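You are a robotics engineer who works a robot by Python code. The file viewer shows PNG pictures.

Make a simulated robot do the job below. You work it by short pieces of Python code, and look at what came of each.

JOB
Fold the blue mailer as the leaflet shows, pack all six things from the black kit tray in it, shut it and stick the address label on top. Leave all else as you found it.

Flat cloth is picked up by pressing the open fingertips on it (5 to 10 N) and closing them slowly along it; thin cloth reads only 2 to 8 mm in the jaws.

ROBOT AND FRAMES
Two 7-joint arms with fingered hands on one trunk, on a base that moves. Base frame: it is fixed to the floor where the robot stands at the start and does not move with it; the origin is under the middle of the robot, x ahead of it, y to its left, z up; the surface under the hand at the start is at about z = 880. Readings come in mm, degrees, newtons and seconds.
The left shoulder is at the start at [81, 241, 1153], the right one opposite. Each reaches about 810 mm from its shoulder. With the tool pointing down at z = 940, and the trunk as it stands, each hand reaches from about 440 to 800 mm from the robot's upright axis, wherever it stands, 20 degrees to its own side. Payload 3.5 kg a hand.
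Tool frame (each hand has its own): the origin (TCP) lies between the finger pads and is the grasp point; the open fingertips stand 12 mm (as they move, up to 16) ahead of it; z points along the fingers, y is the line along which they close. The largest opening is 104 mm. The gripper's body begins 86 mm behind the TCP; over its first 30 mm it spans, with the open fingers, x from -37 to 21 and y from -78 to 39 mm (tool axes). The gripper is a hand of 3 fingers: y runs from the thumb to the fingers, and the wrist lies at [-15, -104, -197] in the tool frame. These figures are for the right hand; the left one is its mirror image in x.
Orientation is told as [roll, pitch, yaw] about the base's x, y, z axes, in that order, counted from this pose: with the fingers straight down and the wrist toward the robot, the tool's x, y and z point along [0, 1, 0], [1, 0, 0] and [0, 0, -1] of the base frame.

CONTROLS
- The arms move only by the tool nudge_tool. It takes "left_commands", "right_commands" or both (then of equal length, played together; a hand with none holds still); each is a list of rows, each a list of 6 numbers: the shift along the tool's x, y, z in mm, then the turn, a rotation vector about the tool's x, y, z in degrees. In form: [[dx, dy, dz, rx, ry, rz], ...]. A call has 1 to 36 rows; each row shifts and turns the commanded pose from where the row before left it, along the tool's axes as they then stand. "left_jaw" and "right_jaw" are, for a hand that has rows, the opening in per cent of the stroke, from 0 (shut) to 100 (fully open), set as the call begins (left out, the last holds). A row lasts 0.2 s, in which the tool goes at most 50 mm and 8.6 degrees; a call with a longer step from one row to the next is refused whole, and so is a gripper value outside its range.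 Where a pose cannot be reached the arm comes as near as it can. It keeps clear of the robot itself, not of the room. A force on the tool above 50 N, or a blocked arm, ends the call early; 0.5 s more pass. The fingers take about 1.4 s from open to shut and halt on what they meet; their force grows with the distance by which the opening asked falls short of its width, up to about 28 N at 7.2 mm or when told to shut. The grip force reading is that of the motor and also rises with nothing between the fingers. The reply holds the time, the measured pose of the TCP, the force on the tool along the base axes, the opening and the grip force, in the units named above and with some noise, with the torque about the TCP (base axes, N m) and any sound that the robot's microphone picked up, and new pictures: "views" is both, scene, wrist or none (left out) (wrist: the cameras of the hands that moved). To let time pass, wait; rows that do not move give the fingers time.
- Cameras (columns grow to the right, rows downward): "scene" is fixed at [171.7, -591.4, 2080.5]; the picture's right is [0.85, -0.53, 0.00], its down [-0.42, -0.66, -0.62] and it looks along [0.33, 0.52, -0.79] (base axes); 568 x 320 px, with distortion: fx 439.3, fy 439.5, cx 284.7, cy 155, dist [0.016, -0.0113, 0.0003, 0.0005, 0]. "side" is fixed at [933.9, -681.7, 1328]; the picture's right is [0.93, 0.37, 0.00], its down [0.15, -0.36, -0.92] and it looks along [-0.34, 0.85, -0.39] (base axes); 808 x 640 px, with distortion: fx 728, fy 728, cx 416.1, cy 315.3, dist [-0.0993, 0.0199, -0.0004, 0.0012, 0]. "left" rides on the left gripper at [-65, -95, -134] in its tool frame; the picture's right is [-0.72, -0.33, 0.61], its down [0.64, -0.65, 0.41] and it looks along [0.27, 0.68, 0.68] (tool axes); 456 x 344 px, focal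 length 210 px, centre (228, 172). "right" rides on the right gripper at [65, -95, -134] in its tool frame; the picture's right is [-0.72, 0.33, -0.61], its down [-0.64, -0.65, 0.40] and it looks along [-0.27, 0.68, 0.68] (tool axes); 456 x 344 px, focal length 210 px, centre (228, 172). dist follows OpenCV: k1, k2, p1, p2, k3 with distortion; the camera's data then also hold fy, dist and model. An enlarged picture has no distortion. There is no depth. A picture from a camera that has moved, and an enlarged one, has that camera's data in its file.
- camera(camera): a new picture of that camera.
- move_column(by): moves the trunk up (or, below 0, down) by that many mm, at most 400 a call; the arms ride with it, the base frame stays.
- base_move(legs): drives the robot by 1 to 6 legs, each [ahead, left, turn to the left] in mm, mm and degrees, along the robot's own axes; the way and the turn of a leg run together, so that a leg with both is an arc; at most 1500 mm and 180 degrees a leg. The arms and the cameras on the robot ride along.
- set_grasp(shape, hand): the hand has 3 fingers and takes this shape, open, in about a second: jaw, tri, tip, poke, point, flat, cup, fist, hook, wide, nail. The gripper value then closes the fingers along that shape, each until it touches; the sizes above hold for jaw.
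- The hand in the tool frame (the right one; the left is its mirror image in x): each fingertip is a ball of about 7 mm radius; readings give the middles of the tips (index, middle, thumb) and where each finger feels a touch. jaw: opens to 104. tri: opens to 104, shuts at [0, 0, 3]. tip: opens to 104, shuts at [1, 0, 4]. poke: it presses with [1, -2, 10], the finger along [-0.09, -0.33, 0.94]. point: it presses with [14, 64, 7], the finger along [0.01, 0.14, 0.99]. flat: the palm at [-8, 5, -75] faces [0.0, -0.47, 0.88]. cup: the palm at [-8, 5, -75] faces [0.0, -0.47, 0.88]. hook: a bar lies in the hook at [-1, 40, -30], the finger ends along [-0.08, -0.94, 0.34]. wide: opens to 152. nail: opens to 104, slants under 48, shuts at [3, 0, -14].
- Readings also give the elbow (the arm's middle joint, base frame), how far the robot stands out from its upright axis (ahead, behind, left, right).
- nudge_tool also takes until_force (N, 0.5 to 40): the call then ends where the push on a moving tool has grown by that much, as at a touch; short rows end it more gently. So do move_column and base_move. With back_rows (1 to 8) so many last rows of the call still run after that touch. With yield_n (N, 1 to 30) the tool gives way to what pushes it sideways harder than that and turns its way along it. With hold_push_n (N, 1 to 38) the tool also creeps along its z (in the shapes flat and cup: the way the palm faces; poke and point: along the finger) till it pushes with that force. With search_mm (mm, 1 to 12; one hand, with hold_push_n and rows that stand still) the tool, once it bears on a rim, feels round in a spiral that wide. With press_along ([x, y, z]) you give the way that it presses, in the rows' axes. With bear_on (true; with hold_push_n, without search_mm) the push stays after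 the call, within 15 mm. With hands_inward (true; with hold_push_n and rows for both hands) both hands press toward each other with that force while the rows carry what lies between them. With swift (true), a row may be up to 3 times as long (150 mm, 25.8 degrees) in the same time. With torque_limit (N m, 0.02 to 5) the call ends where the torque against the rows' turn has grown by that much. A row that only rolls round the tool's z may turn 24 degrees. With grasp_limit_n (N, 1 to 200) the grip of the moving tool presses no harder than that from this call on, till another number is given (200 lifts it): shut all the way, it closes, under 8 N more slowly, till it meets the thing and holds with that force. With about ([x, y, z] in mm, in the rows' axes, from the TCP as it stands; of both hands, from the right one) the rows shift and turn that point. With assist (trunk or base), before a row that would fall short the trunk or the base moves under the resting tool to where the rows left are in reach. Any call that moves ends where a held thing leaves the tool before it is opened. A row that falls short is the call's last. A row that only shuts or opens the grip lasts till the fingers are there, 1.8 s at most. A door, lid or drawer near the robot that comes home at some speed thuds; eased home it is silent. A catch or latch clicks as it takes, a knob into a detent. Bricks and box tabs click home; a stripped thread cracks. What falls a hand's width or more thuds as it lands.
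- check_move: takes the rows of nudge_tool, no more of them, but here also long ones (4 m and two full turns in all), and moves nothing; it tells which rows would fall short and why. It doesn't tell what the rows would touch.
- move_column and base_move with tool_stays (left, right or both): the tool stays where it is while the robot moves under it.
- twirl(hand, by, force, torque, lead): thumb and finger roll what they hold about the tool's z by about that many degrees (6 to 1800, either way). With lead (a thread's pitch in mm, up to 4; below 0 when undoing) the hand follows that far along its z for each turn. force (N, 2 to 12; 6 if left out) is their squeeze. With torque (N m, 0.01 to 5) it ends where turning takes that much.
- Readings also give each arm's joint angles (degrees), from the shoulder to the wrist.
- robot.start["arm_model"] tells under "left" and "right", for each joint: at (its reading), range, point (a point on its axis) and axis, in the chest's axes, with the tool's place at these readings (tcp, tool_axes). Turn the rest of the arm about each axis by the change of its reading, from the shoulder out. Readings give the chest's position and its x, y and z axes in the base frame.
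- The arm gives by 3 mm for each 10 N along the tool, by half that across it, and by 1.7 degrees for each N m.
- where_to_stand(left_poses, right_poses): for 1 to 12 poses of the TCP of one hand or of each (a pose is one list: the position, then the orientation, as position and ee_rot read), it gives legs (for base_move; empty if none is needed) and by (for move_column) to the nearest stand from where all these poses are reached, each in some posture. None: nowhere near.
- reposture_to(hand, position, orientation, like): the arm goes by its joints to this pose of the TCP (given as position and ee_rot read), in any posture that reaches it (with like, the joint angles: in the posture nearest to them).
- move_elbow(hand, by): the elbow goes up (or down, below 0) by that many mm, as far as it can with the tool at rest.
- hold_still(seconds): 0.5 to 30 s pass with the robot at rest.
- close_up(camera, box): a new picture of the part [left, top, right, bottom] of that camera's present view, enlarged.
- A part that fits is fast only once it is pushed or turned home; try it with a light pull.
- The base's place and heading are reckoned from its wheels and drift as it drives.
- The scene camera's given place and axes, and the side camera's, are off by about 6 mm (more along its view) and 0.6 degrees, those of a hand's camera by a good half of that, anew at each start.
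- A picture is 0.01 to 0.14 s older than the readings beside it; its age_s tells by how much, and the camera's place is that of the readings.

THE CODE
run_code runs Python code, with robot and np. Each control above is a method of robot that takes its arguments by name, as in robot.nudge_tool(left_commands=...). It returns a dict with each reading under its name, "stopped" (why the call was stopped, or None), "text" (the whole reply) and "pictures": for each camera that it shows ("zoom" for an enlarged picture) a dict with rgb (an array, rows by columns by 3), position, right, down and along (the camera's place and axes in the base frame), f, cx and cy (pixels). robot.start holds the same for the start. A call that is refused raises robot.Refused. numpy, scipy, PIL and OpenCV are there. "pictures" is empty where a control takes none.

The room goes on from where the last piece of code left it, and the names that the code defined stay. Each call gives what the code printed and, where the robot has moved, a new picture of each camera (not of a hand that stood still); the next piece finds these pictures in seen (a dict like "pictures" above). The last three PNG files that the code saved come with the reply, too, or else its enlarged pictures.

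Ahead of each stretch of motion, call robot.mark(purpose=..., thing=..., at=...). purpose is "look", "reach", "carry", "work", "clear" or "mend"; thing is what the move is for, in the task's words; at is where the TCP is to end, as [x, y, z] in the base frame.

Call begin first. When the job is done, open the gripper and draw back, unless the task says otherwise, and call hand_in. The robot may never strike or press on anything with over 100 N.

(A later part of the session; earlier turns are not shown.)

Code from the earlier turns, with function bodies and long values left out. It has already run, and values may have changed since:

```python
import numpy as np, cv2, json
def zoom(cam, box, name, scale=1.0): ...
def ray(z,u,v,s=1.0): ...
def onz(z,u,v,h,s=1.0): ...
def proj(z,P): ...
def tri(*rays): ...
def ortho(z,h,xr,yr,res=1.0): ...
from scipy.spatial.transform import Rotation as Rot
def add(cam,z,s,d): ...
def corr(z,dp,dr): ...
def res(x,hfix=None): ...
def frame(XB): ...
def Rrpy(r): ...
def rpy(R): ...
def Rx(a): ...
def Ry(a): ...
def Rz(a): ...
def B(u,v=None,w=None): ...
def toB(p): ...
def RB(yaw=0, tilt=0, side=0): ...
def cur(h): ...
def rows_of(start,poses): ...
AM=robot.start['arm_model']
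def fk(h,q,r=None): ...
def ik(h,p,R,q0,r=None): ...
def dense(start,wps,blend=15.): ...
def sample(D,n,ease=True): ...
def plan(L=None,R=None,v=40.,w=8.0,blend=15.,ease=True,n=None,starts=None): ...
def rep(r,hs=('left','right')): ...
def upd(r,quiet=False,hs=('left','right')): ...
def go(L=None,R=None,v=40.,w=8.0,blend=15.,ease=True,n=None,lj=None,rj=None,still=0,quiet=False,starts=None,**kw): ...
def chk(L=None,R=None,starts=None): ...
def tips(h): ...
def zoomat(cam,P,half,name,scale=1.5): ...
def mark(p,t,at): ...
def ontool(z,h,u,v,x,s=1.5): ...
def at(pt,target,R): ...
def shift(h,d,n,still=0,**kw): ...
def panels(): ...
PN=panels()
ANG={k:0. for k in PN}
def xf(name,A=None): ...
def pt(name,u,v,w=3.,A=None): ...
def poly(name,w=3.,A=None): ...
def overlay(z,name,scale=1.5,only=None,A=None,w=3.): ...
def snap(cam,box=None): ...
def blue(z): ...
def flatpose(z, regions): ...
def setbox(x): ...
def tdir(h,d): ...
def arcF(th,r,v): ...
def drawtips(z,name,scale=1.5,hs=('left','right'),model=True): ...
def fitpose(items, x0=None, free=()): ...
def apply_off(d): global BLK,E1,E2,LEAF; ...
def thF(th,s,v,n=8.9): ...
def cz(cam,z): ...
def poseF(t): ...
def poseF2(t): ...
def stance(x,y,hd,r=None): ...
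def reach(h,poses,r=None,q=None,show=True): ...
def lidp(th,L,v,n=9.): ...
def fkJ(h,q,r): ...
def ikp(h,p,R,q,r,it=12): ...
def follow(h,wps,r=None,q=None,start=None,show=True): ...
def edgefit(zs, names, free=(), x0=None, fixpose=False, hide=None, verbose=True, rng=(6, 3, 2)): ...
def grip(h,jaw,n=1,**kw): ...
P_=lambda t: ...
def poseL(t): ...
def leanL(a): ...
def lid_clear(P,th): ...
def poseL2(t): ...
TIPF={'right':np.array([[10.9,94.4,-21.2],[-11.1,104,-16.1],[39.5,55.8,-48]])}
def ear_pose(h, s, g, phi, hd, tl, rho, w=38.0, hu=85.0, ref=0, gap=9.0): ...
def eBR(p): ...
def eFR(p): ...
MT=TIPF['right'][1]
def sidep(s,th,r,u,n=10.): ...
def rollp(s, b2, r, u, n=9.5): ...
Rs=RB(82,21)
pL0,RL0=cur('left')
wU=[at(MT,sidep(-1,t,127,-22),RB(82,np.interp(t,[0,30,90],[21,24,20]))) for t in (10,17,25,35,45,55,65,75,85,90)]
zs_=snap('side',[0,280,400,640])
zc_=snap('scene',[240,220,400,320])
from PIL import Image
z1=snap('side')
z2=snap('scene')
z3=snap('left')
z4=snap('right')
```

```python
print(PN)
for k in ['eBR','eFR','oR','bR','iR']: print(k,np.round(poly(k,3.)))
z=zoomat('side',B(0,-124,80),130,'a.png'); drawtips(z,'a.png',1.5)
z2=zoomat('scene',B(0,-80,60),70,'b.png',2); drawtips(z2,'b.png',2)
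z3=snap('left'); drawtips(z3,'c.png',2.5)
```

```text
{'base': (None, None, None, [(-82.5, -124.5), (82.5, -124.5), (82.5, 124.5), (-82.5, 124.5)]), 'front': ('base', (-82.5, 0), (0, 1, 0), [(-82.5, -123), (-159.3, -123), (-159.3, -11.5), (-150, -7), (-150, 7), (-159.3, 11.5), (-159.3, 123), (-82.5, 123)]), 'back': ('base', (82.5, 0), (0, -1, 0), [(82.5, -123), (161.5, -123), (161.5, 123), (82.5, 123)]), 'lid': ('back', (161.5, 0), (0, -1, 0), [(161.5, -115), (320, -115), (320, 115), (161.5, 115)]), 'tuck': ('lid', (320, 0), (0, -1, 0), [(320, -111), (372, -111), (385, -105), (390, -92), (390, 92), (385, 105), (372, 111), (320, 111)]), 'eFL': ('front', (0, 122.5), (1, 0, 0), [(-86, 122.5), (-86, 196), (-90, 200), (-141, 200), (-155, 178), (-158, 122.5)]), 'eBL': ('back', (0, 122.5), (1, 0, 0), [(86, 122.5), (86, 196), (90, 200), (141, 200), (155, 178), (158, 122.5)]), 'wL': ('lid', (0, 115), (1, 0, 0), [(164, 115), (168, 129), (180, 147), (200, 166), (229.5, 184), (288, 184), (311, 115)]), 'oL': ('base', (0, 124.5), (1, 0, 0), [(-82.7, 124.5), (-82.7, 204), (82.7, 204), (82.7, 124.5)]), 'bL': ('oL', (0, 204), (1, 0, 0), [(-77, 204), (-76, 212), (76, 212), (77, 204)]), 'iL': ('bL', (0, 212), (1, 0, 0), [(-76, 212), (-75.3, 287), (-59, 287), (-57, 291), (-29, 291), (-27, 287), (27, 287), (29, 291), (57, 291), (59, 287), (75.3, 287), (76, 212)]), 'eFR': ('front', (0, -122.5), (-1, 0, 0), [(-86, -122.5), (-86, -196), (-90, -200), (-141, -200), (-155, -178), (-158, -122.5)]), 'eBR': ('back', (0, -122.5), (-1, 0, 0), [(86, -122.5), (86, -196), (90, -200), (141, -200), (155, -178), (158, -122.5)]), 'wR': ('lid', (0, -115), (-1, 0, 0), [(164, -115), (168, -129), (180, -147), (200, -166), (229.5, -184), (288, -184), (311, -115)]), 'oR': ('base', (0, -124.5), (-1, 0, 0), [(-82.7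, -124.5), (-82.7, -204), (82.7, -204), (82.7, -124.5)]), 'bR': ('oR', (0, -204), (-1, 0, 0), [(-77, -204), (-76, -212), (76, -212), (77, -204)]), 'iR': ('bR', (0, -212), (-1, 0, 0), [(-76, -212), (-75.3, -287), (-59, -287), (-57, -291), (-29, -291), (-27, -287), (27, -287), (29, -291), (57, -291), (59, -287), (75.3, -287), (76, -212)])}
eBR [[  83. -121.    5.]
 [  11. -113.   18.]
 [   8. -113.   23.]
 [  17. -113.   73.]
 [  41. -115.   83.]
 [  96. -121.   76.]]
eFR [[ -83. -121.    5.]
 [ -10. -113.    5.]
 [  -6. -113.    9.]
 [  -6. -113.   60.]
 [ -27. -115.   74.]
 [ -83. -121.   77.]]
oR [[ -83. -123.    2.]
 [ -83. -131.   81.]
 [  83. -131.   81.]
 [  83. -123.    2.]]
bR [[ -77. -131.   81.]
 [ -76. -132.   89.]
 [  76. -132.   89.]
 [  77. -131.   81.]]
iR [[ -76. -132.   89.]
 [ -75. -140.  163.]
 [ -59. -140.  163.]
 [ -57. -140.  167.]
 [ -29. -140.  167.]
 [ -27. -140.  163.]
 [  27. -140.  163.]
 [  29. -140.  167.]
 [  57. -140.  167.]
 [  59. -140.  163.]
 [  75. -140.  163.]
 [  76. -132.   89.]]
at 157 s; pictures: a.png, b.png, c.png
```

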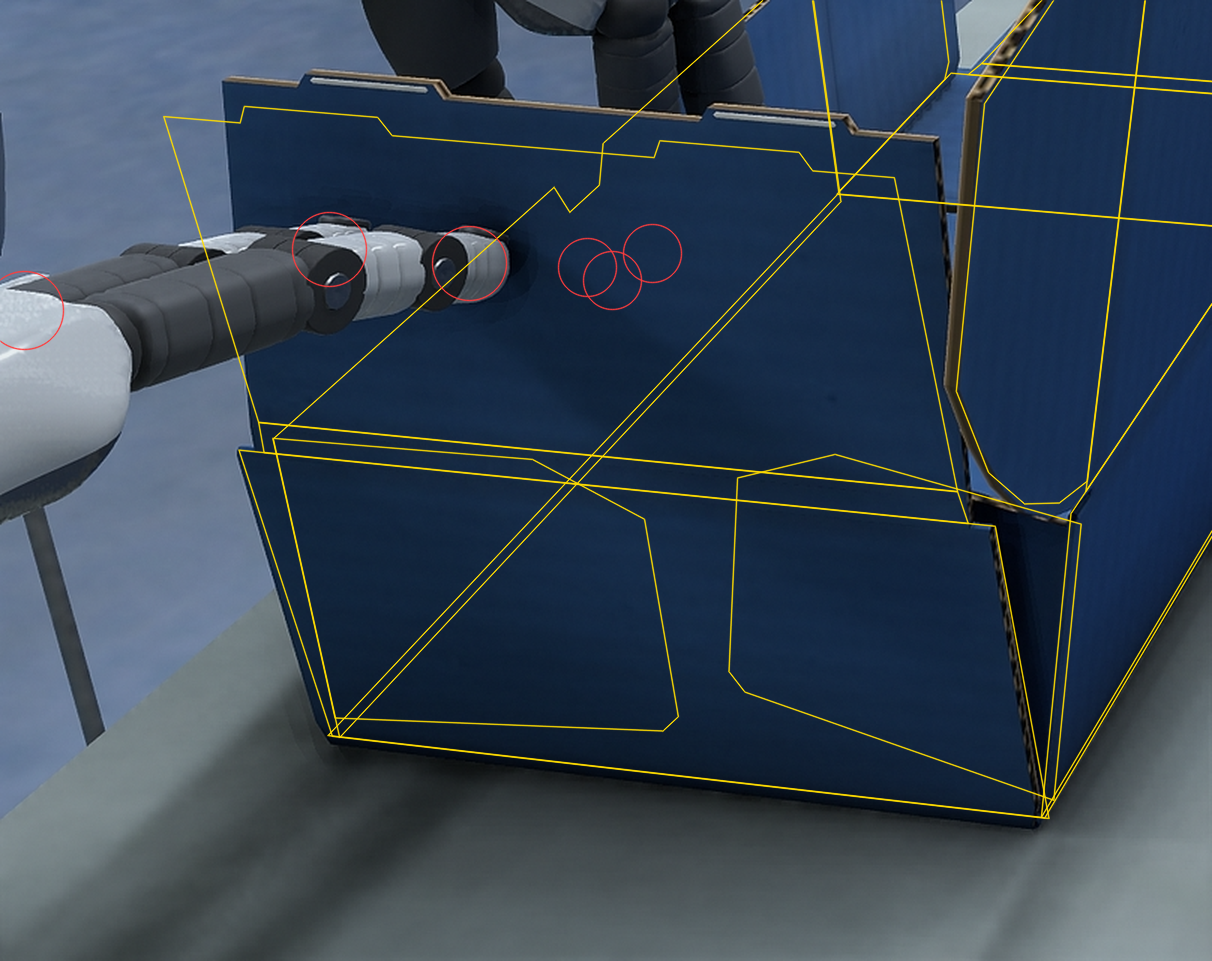

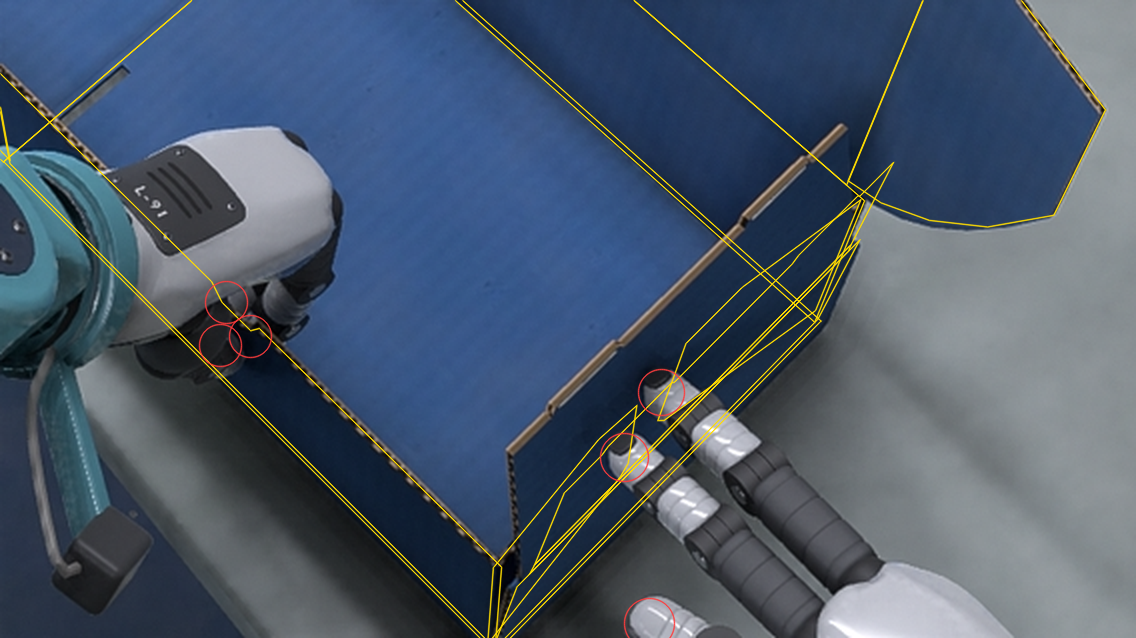

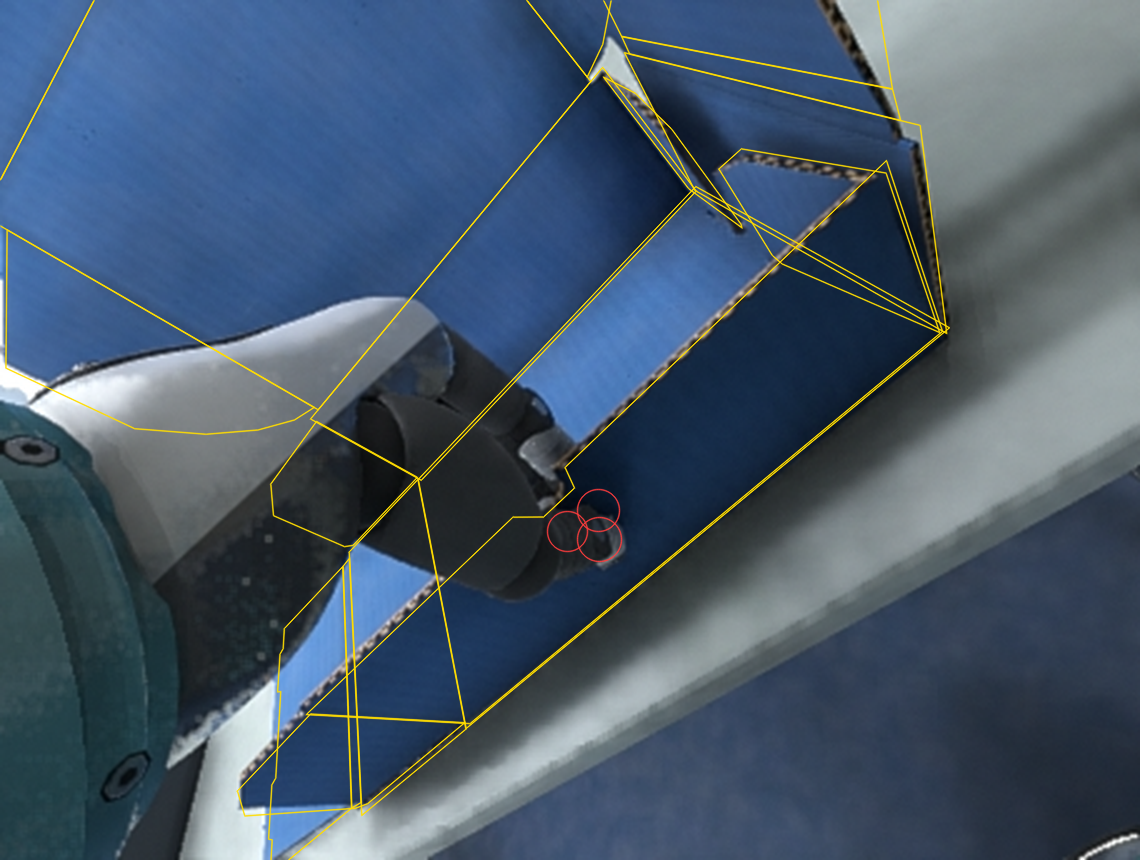

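```python
wO=[at(MT,rollp(-1,b,np.interp(b,[0,60],[42,48]),-22),RB(82,np.interp(b,[0,100],[20,4]))) for b in (10,25,40,55,70,85,100)]
print(np.round(toB(tips('right'))))
for p,R in wO: print(np.round(toB(p+R@np.array(MT))), np.round(toB(p+R@np.array(TIPF['right'][2]))), np.round(toB(p)))
follow('right',wO)
mark('work','right inner side panel of the mailer',wO[-1][0])
r=go(R=wO,v=12,w=4,blend=8,still=2)
z=zoomat('side',B(0,-124,80),130,'a.png'); drawtips(z,'a.png',1.5,model=False)
z2=zoomat('scene',B(0,-80,60),70,'b.png',2); drawtips(z2,'b.png',2,model=False)
z3=snap('left'); drawtips(z3,'c.png',2.5,model=False)
```

```text
[[ -46. -139.  136.]
 [ -21. -132.  131.]
 [ -80. -180.  143.]]
[ -22. -126.  133.] [ -80. -174.  148.] [ -46. -217.   85.]
[ -22. -113.  133.] [ -80. -160.  151.] [ -46. -206.   89.]
[-22. -99. 130.] [ -80. -146.  150.] [ -47. -194.   90.]
[-22. -87. 123.] [ -80. -133.  145.] [ -47. -184.   87.]
[-22. -78. 113.] [ -79. -123.  137.] [ -47. -176.   81.]
[-22. -72. 101.] [ -79. -116.  127.] [ -47. -171.   73.]
[-22. -69.  87.] [ -79. -112.  116.] [ -47. -170.   64.]
   right [16, 54, 11, 118, 106, -83, -45] err 0.0 margin 26 elbowB [-283. -471.  108.]
   right [20, 56, 7, 120, 104, -82, -41] err 0.0 margin 24 elbowB [-272. -472.  116.]
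   right [24, 57, 2, 121, 102, -81, -37] err 0.0 margin 23 elbowB [-261. -472.  123.]
   right [28, 57, -3, 122, 99, -81, -34] err 0.0 margin 22 elbowB [-251. -469.  127.]
   right [31, 57, -7, 123, 97, -81, -31] err 0.0 margin 21 elbowB [-242. -466.  129.]
   right [34, 56, -11, 124, 94, -82, -30] err 0.0 margin 20 elbowB [-236. -463.  130.]
   right [35, 56, -14, 124, 92, -82, -29] err 0.0 margin 20 elbowB [-232. -461.  131.]
t 158.9 stopped: None
  right B [ -48.5 -170.3   65.2] rpyB [-0.4 -4.7 81.9] F_B [ 1.4 -0.8  4.2] w 0.0 g 0.0 q [33, 54, -11, 124, 91, -84, -29]
   | left_mean force: [-1.1, 1.52, 13.31]
   | left_still pressing with: 14
   | left_touch: [[-6.1, 0.0, 2.8], [9.4, 0.5, 2.6], [1.0, -2.8, 3.0]]
   | right_mean force: [1.28, -0.91, 4.26]
   | right_touch: [-, [-11.0, 107.3, -15.7], -]
   | right joints allow a turn about the tool's z of: [50.0, -170.0]
   | stops so far: 1, the hardest at 52 N
at 159 s; pictures: scene, right, side, a.png, b.png, c.png
```

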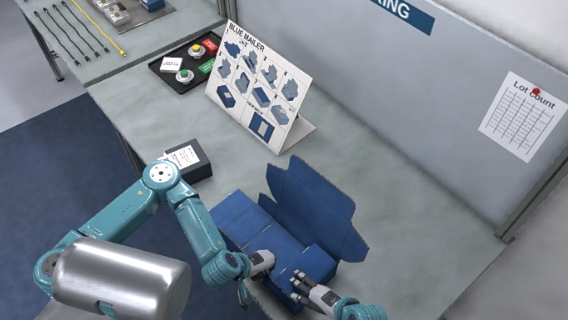

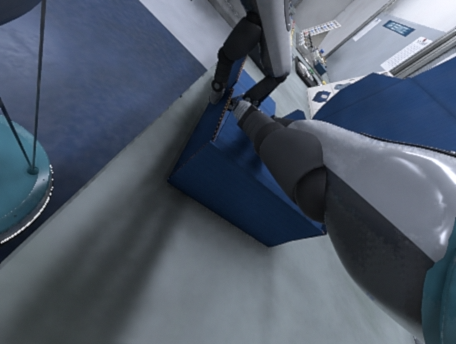

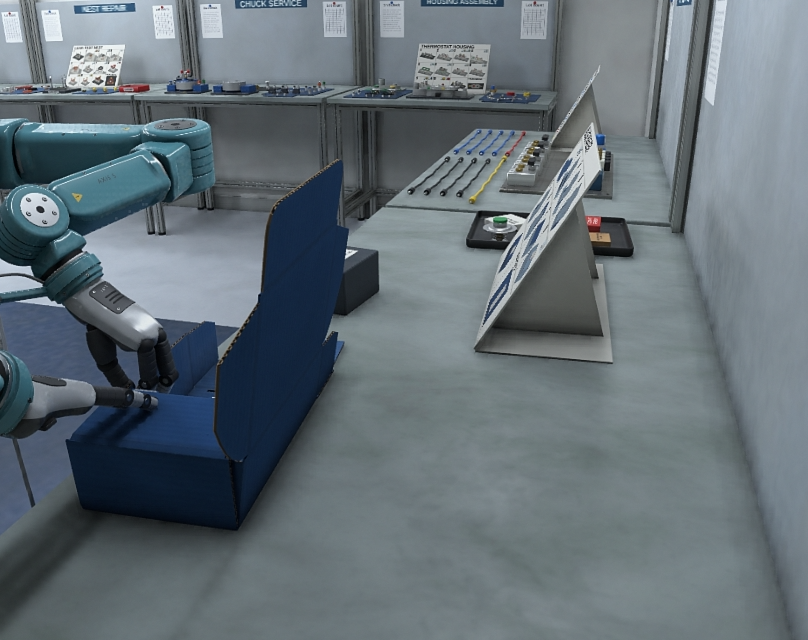

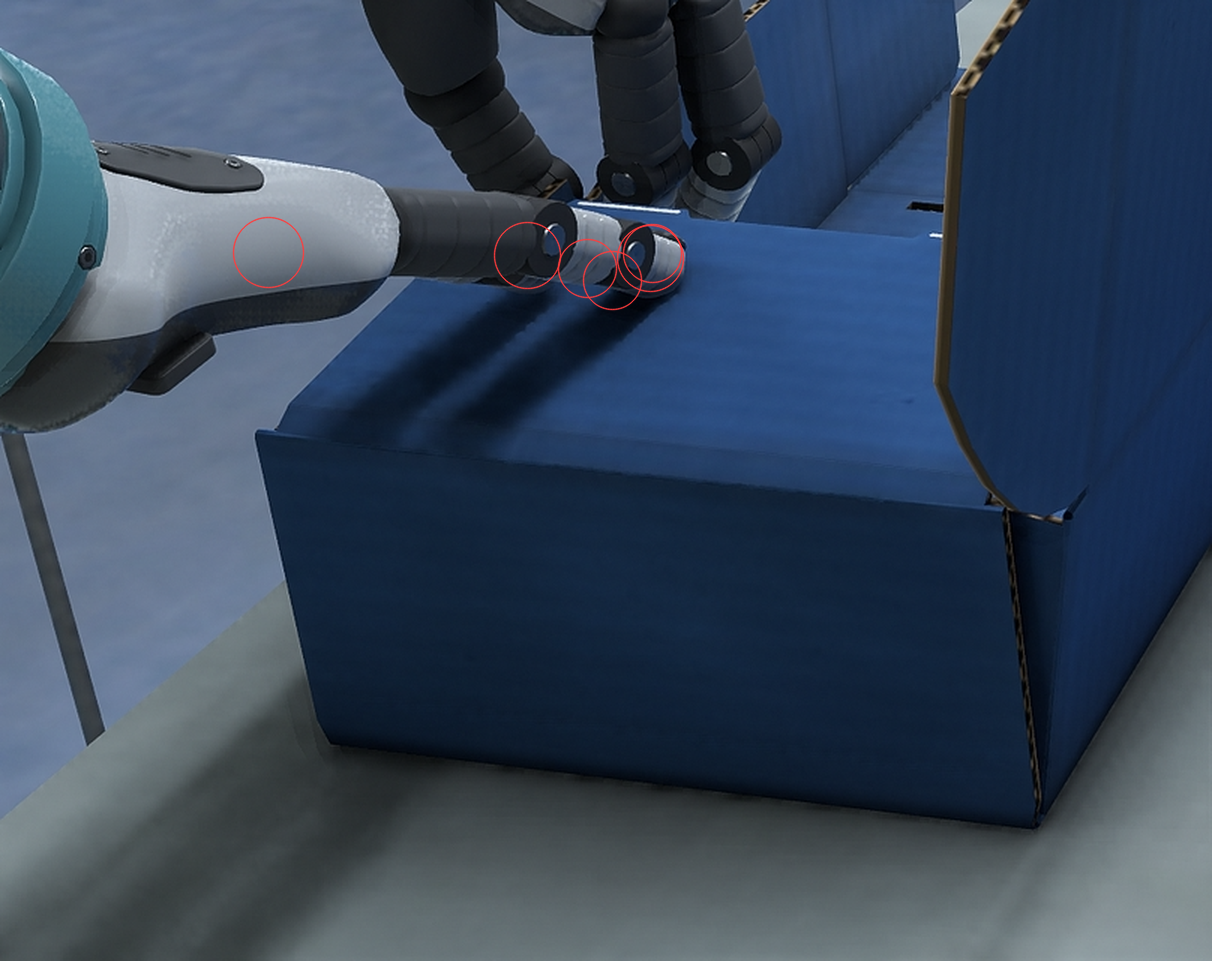

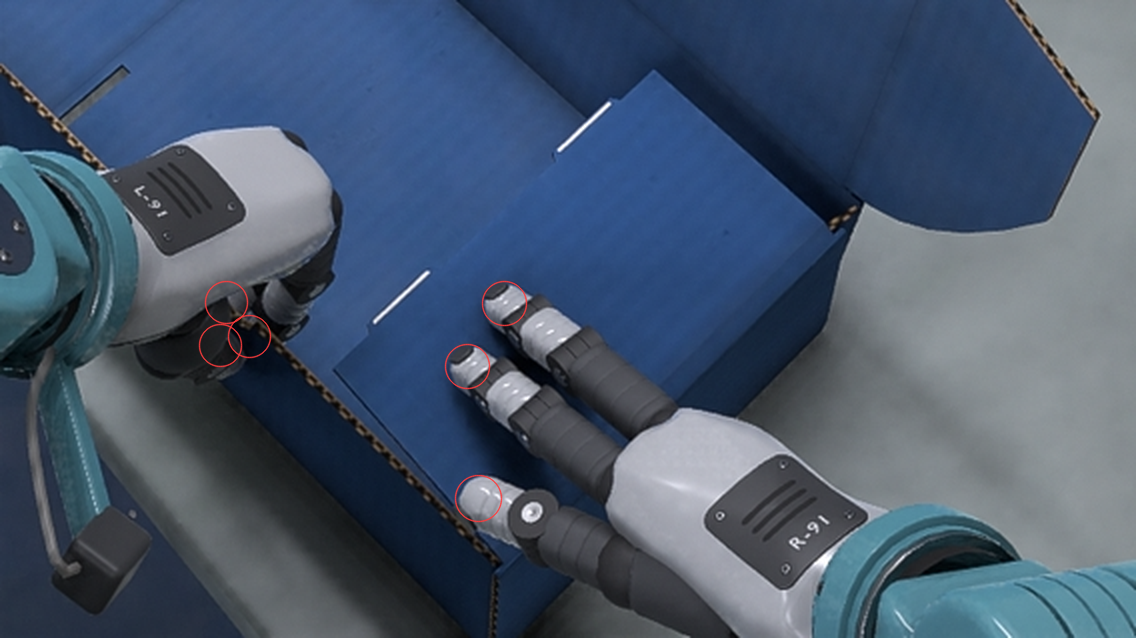

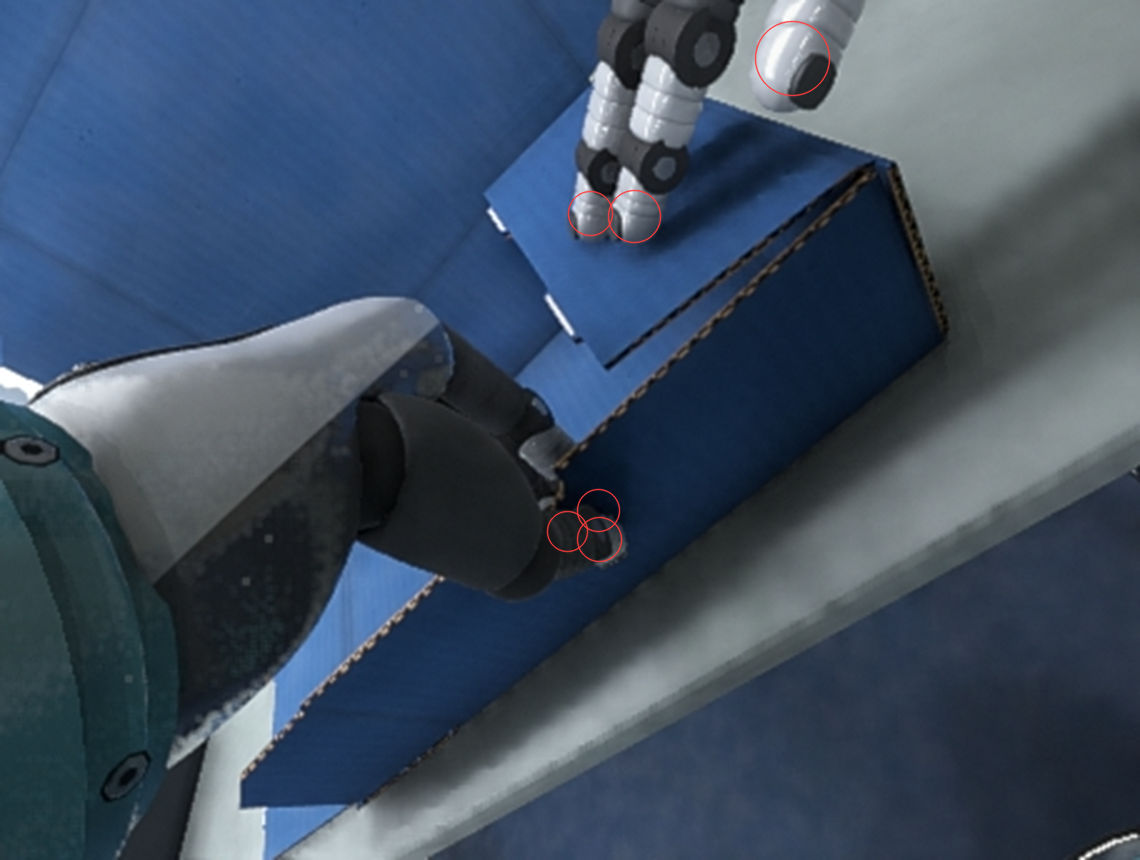

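```python
print(AM['right']['range'])
p1=at(MT,B(-4,-64,84),RB(84,-8))
seq=[p1,(B(-8,-104,92),RB(85,-2)),(B(-6,-104,60),RB(86,0)),(B(-4,-122,38),RB(88,0))]
print(np.round(toB(p1[0])))
follow('right',seq)
```

```text
[[-66.0, 170.0], [-23.0, 147.0], [-147.0, 147.0], [2.0, 144.0], [-164.0, 164.0], [-115.0, 115.0], [-172.0, 172.0]]
[ -26. -167.   83.]
   right [57, 52, -31, 118, 89, -94, -23] err 0.0 margin 21 elbowB [-175. -435.  159.]
   right [61, 43, -35, 113, 86, -90, -21] err 0.0 margin 23 elbowB [-146. -395.  150.]
   right [55, 44, -34, 112, 84, -86, -26] err 0.0 margin 29 elbowB [-160. -400.  131.]
   right [52, 46, -33, 111, 86, -85, -33] err 0.0 margin 30 elbowB [-173. -411.  127.]
at 159 s; pictures: none, as the robot has not moved
```

```python
mark('work','right inner side panel of the mailer',p1[0])
r=go(R=[p1],v=12,w=5)
r=upd(robot.set_grasp(shape='wide',hand='right'))
print(r['right_fingertips'], np.round(toB(tips('right'))))
z=zoomat('side',B(0,-124,80),130,'a.png'); drawtips(z,'a.png',1.5,model=False)
z2=zoomat('scene',B(0,-100,60),70,'b.png',2); drawtips(z2,'b.png',2,model=False)
z3=snap('left'); drawtips(z3,'c.png',2.5,model=False)
```

```text
t 160.1 stopped: None
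  right B [ -27.6 -167.    82. ] rpyB [ 0.2  8.4 84.7] F_B [-2.2 -0.8  2.8] w 0.0 g 0.1 q [53, 48, -26, 117, 86, -99, -24]
   | left_still pressing with: 14
   | left_touch: [[-6.7, 0.7, 2.9], [10.3, -0.5, 3.1], [0.4, -2.0, 2.3]]
   | right_touch: [-, [-9.1, 106.1, -13.3], -]
   | right joints allow a turn about the tool's z of: [170.0, -160.0]
   | stops so far: 1, the hardest at 52 N
t 161.0 stopped: None
  left B [-79.2   3.6  49.3] rpyB [ 1.1 -1.5 -2.4] F_B [-1.4  2.1 15. ] w 0.1 g 28.2 q [98, 6, -95, 120, 49, -96, 102]
  right B [ -26.  -166.8   82.3] rpyB [ 0.   8.6 84.6] F_B [0.3 2.5 2.7] w 128.2 g 0.2 q [54, 48, -26, 117, 86, -99, -23]
   | left_still pressing with: 14
   | left_touch: [[-5.8, 0.6, 3.5], [9.3, -0.4, 3.1], [0.2, -1.8, 2.6]]
   | right_touch: [[5.6, 83.2, -8.8], [-12.6, 92.7, -8.7], -]
   | stops so far: 1, the hardest at 52 N
[[6.4, 83.0, -15.3], [-10.8, 87.6, -14.6], [11.5, -72.6, -8.8]] [[ -25.  -82.   85.]
 [  -7.  -79.   84.]
 [ -44. -236.  102.]]
at 161 s; pictures: scene, right, side, a.png, b.png, c.png
```

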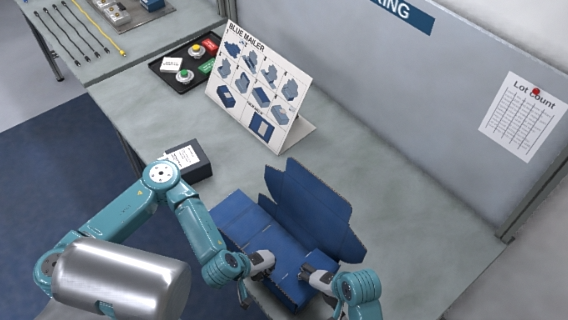

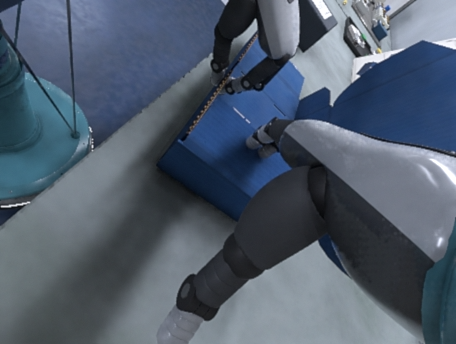

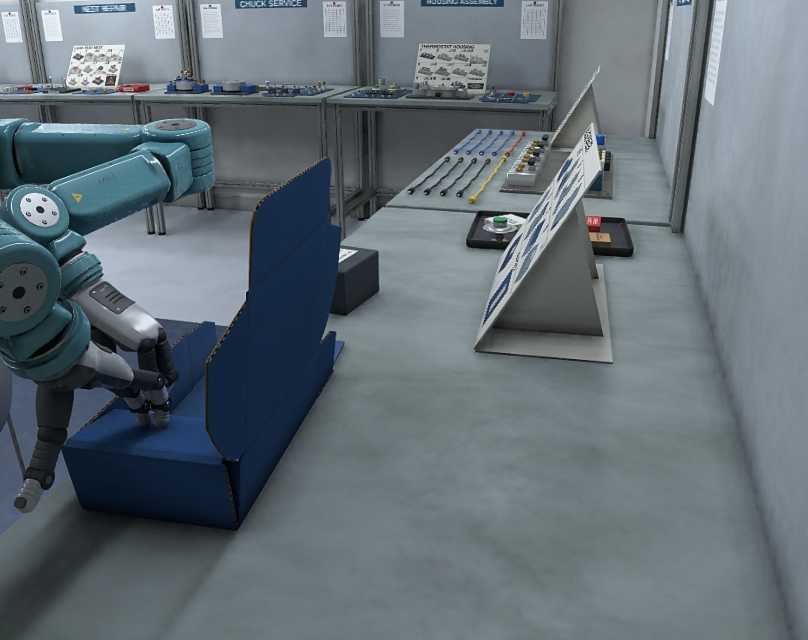

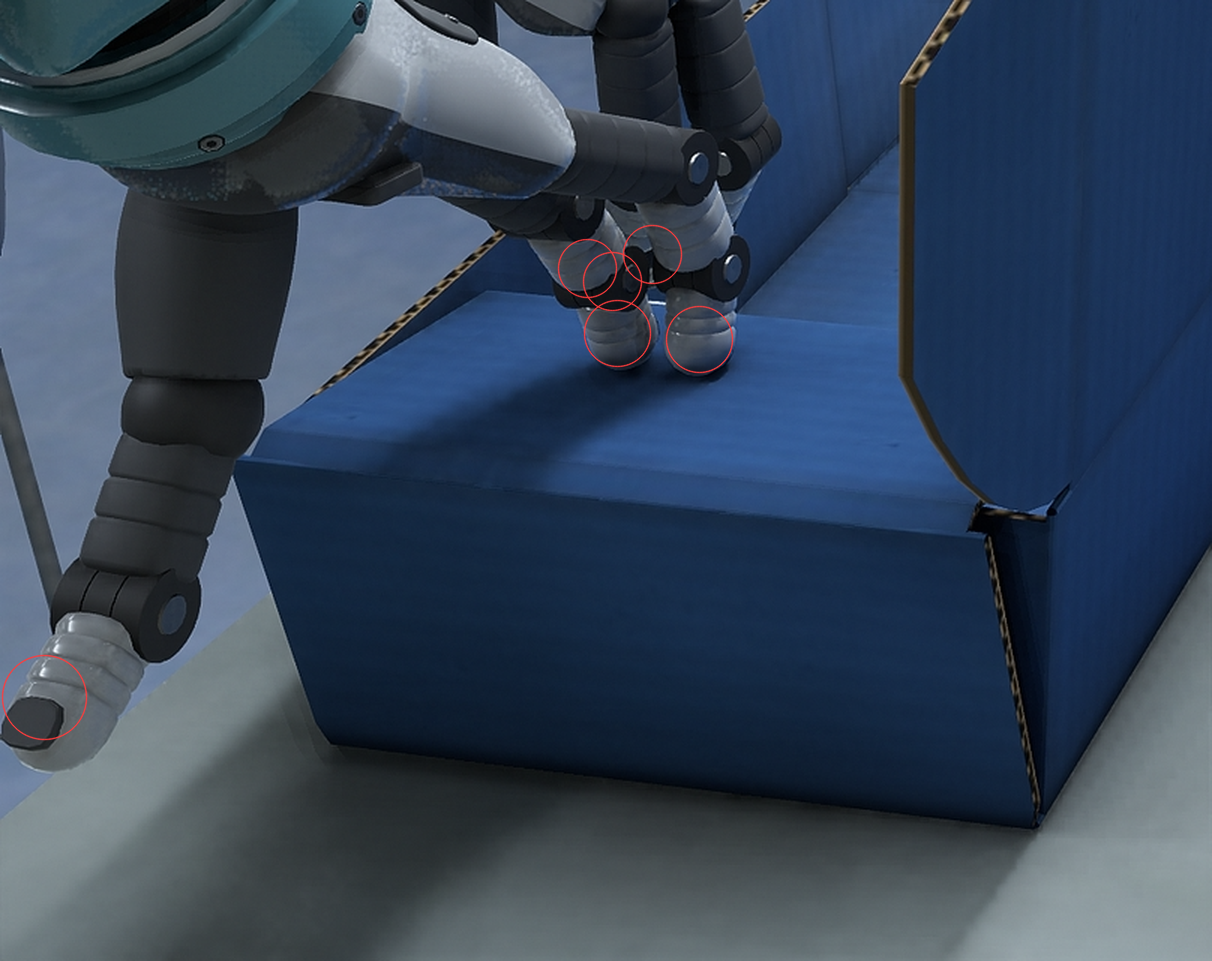

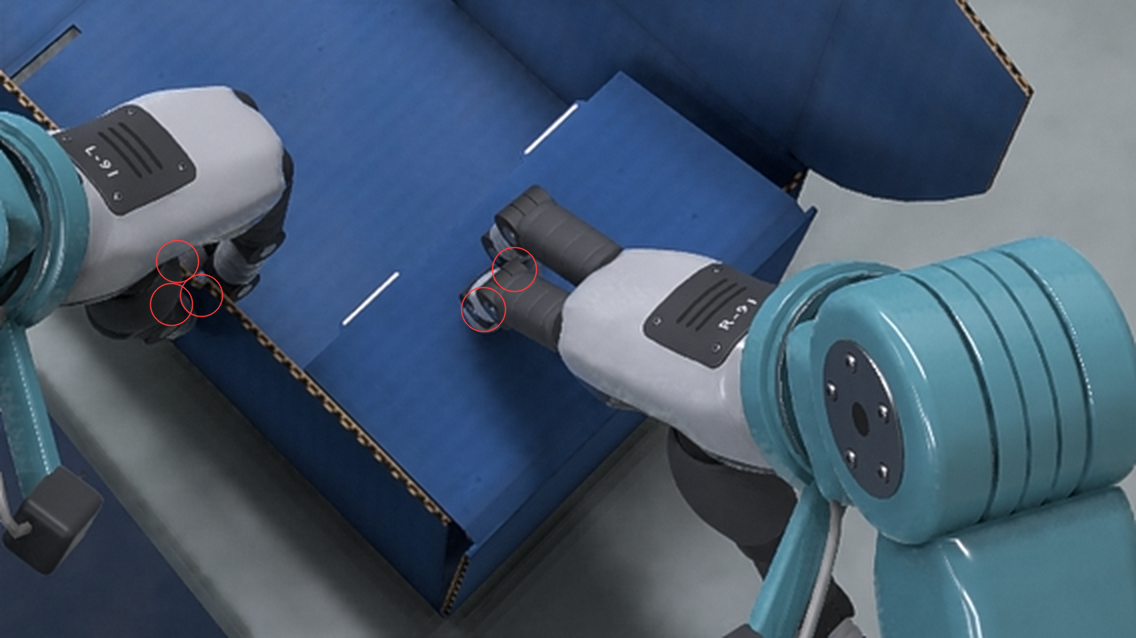

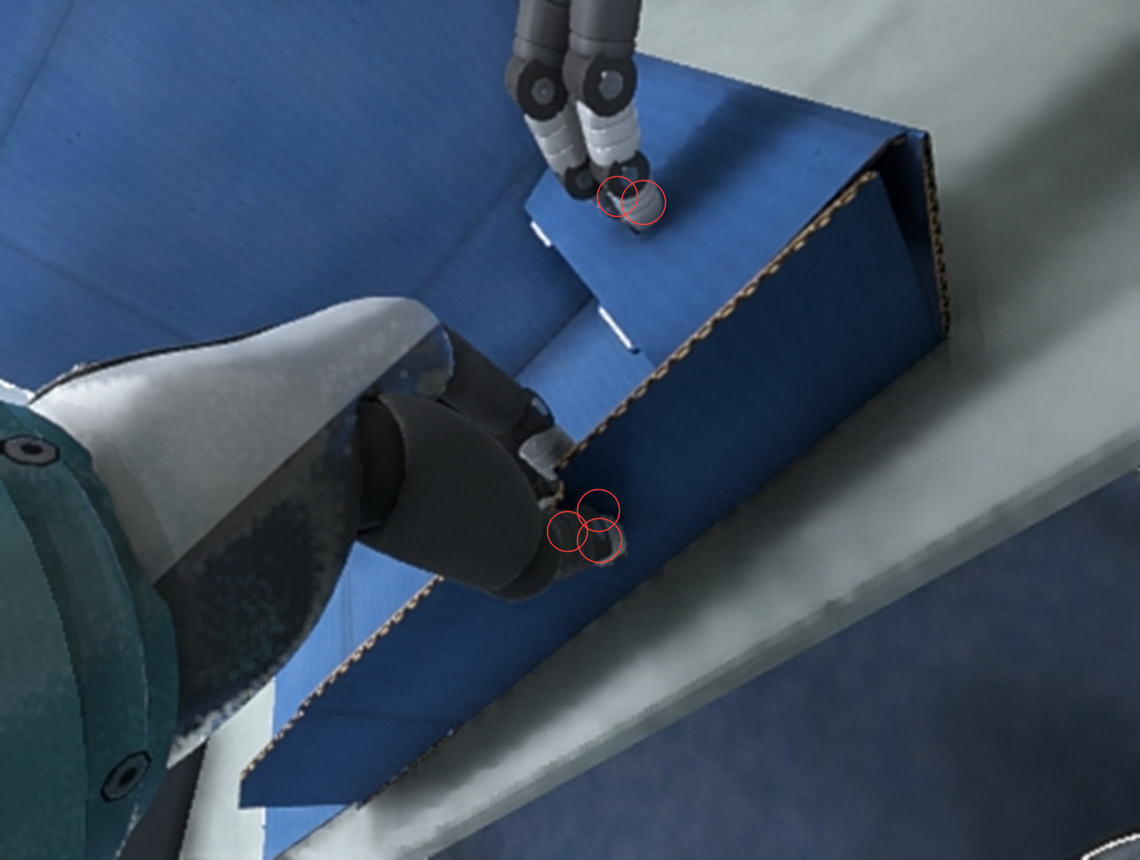

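```python
def rows_lin(h,wps,ns,start=None):
    a=start or cur(h); seq=[]; st=a
    for (p,R),n in zip(wps,ns):
        rv=Rot.from_matrix(a[1].T@R).as_rotvec()
        for i in range(1,n+1):
            t=i/n; seq.append((a[0]+(np.array(p)-a[0])*t, a[1]@Rot.from_rotvec(rv*t).as_matrix()))
        a=(np.array(p),R)
    return rows_of(st,seq)
```

```text
at 161 s; pictures: none, as the robot has not moved
```

```python
def lin(h,wps,ns,jaw=None,still=0,**kw):
    a={h+'_commands':rows_lin(h,wps,ns)+[[0.]*6]*still}
    if jaw is not None: a[h+'_jaw']=jaw
    return upd(robot.nudge_tool(**a,**kw),hs=[h])
mark('work','right inner side panel of the mailer',B(-2,-122,36))
r=lin('right',[(B(-8,-107,85),RB(86,0)),(B(-6,-106,58),RB(88,0))],[4,3],jaw=41,still=1)
print(r['right_fingertips'], np.round(toB(tips('right'))))
z=zoomat('side',B(0,-124,80),130,'a.png'); drawtips(z,'a.png',1.5,model=False)
z2=zoomat('scene',B(0,-100,60),70,'b.png',2); drawtips(z2,'b.png',2,model=False)
z3=snap('left'); drawtips(z3,'c.png',2.5,model=False)
```

```text
t 163.4 stopped: None
  right B [  -6.4 -107.    55.9] rpyB [ 0.3  0.1 87.6] F_B [0.5 1.8 1.5] w 71.4 g 5.1 q [52, 40, -28, 112, 82, -91, -29]
   | left_still pressing with: 14
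   | left_touch: [[-5.3, 1.1, 2.8], [9.8, 0.0, 3.0], [-0.2, -1.6, 2.9]]
   | right_touch: [[5.8, 33.5, 9.8], [-13.9, 36.9, 11.2], -]
   | right joints allow a turn about the tool's z of: [170.0, -160.0]
   | stops so far: 1, the hardest at 52 N
[[5.9, 36.9, 3.4], [-11.0, 37.4, 4.1], [-0.3, -41.1, 4.2]] [[ -11.  -70.   52.]
 [   6.  -70.   52.]
 [  -8. -148.   52.]]
at 164 s; pictures: scene, right, side, a.png, b.png, c.png
```

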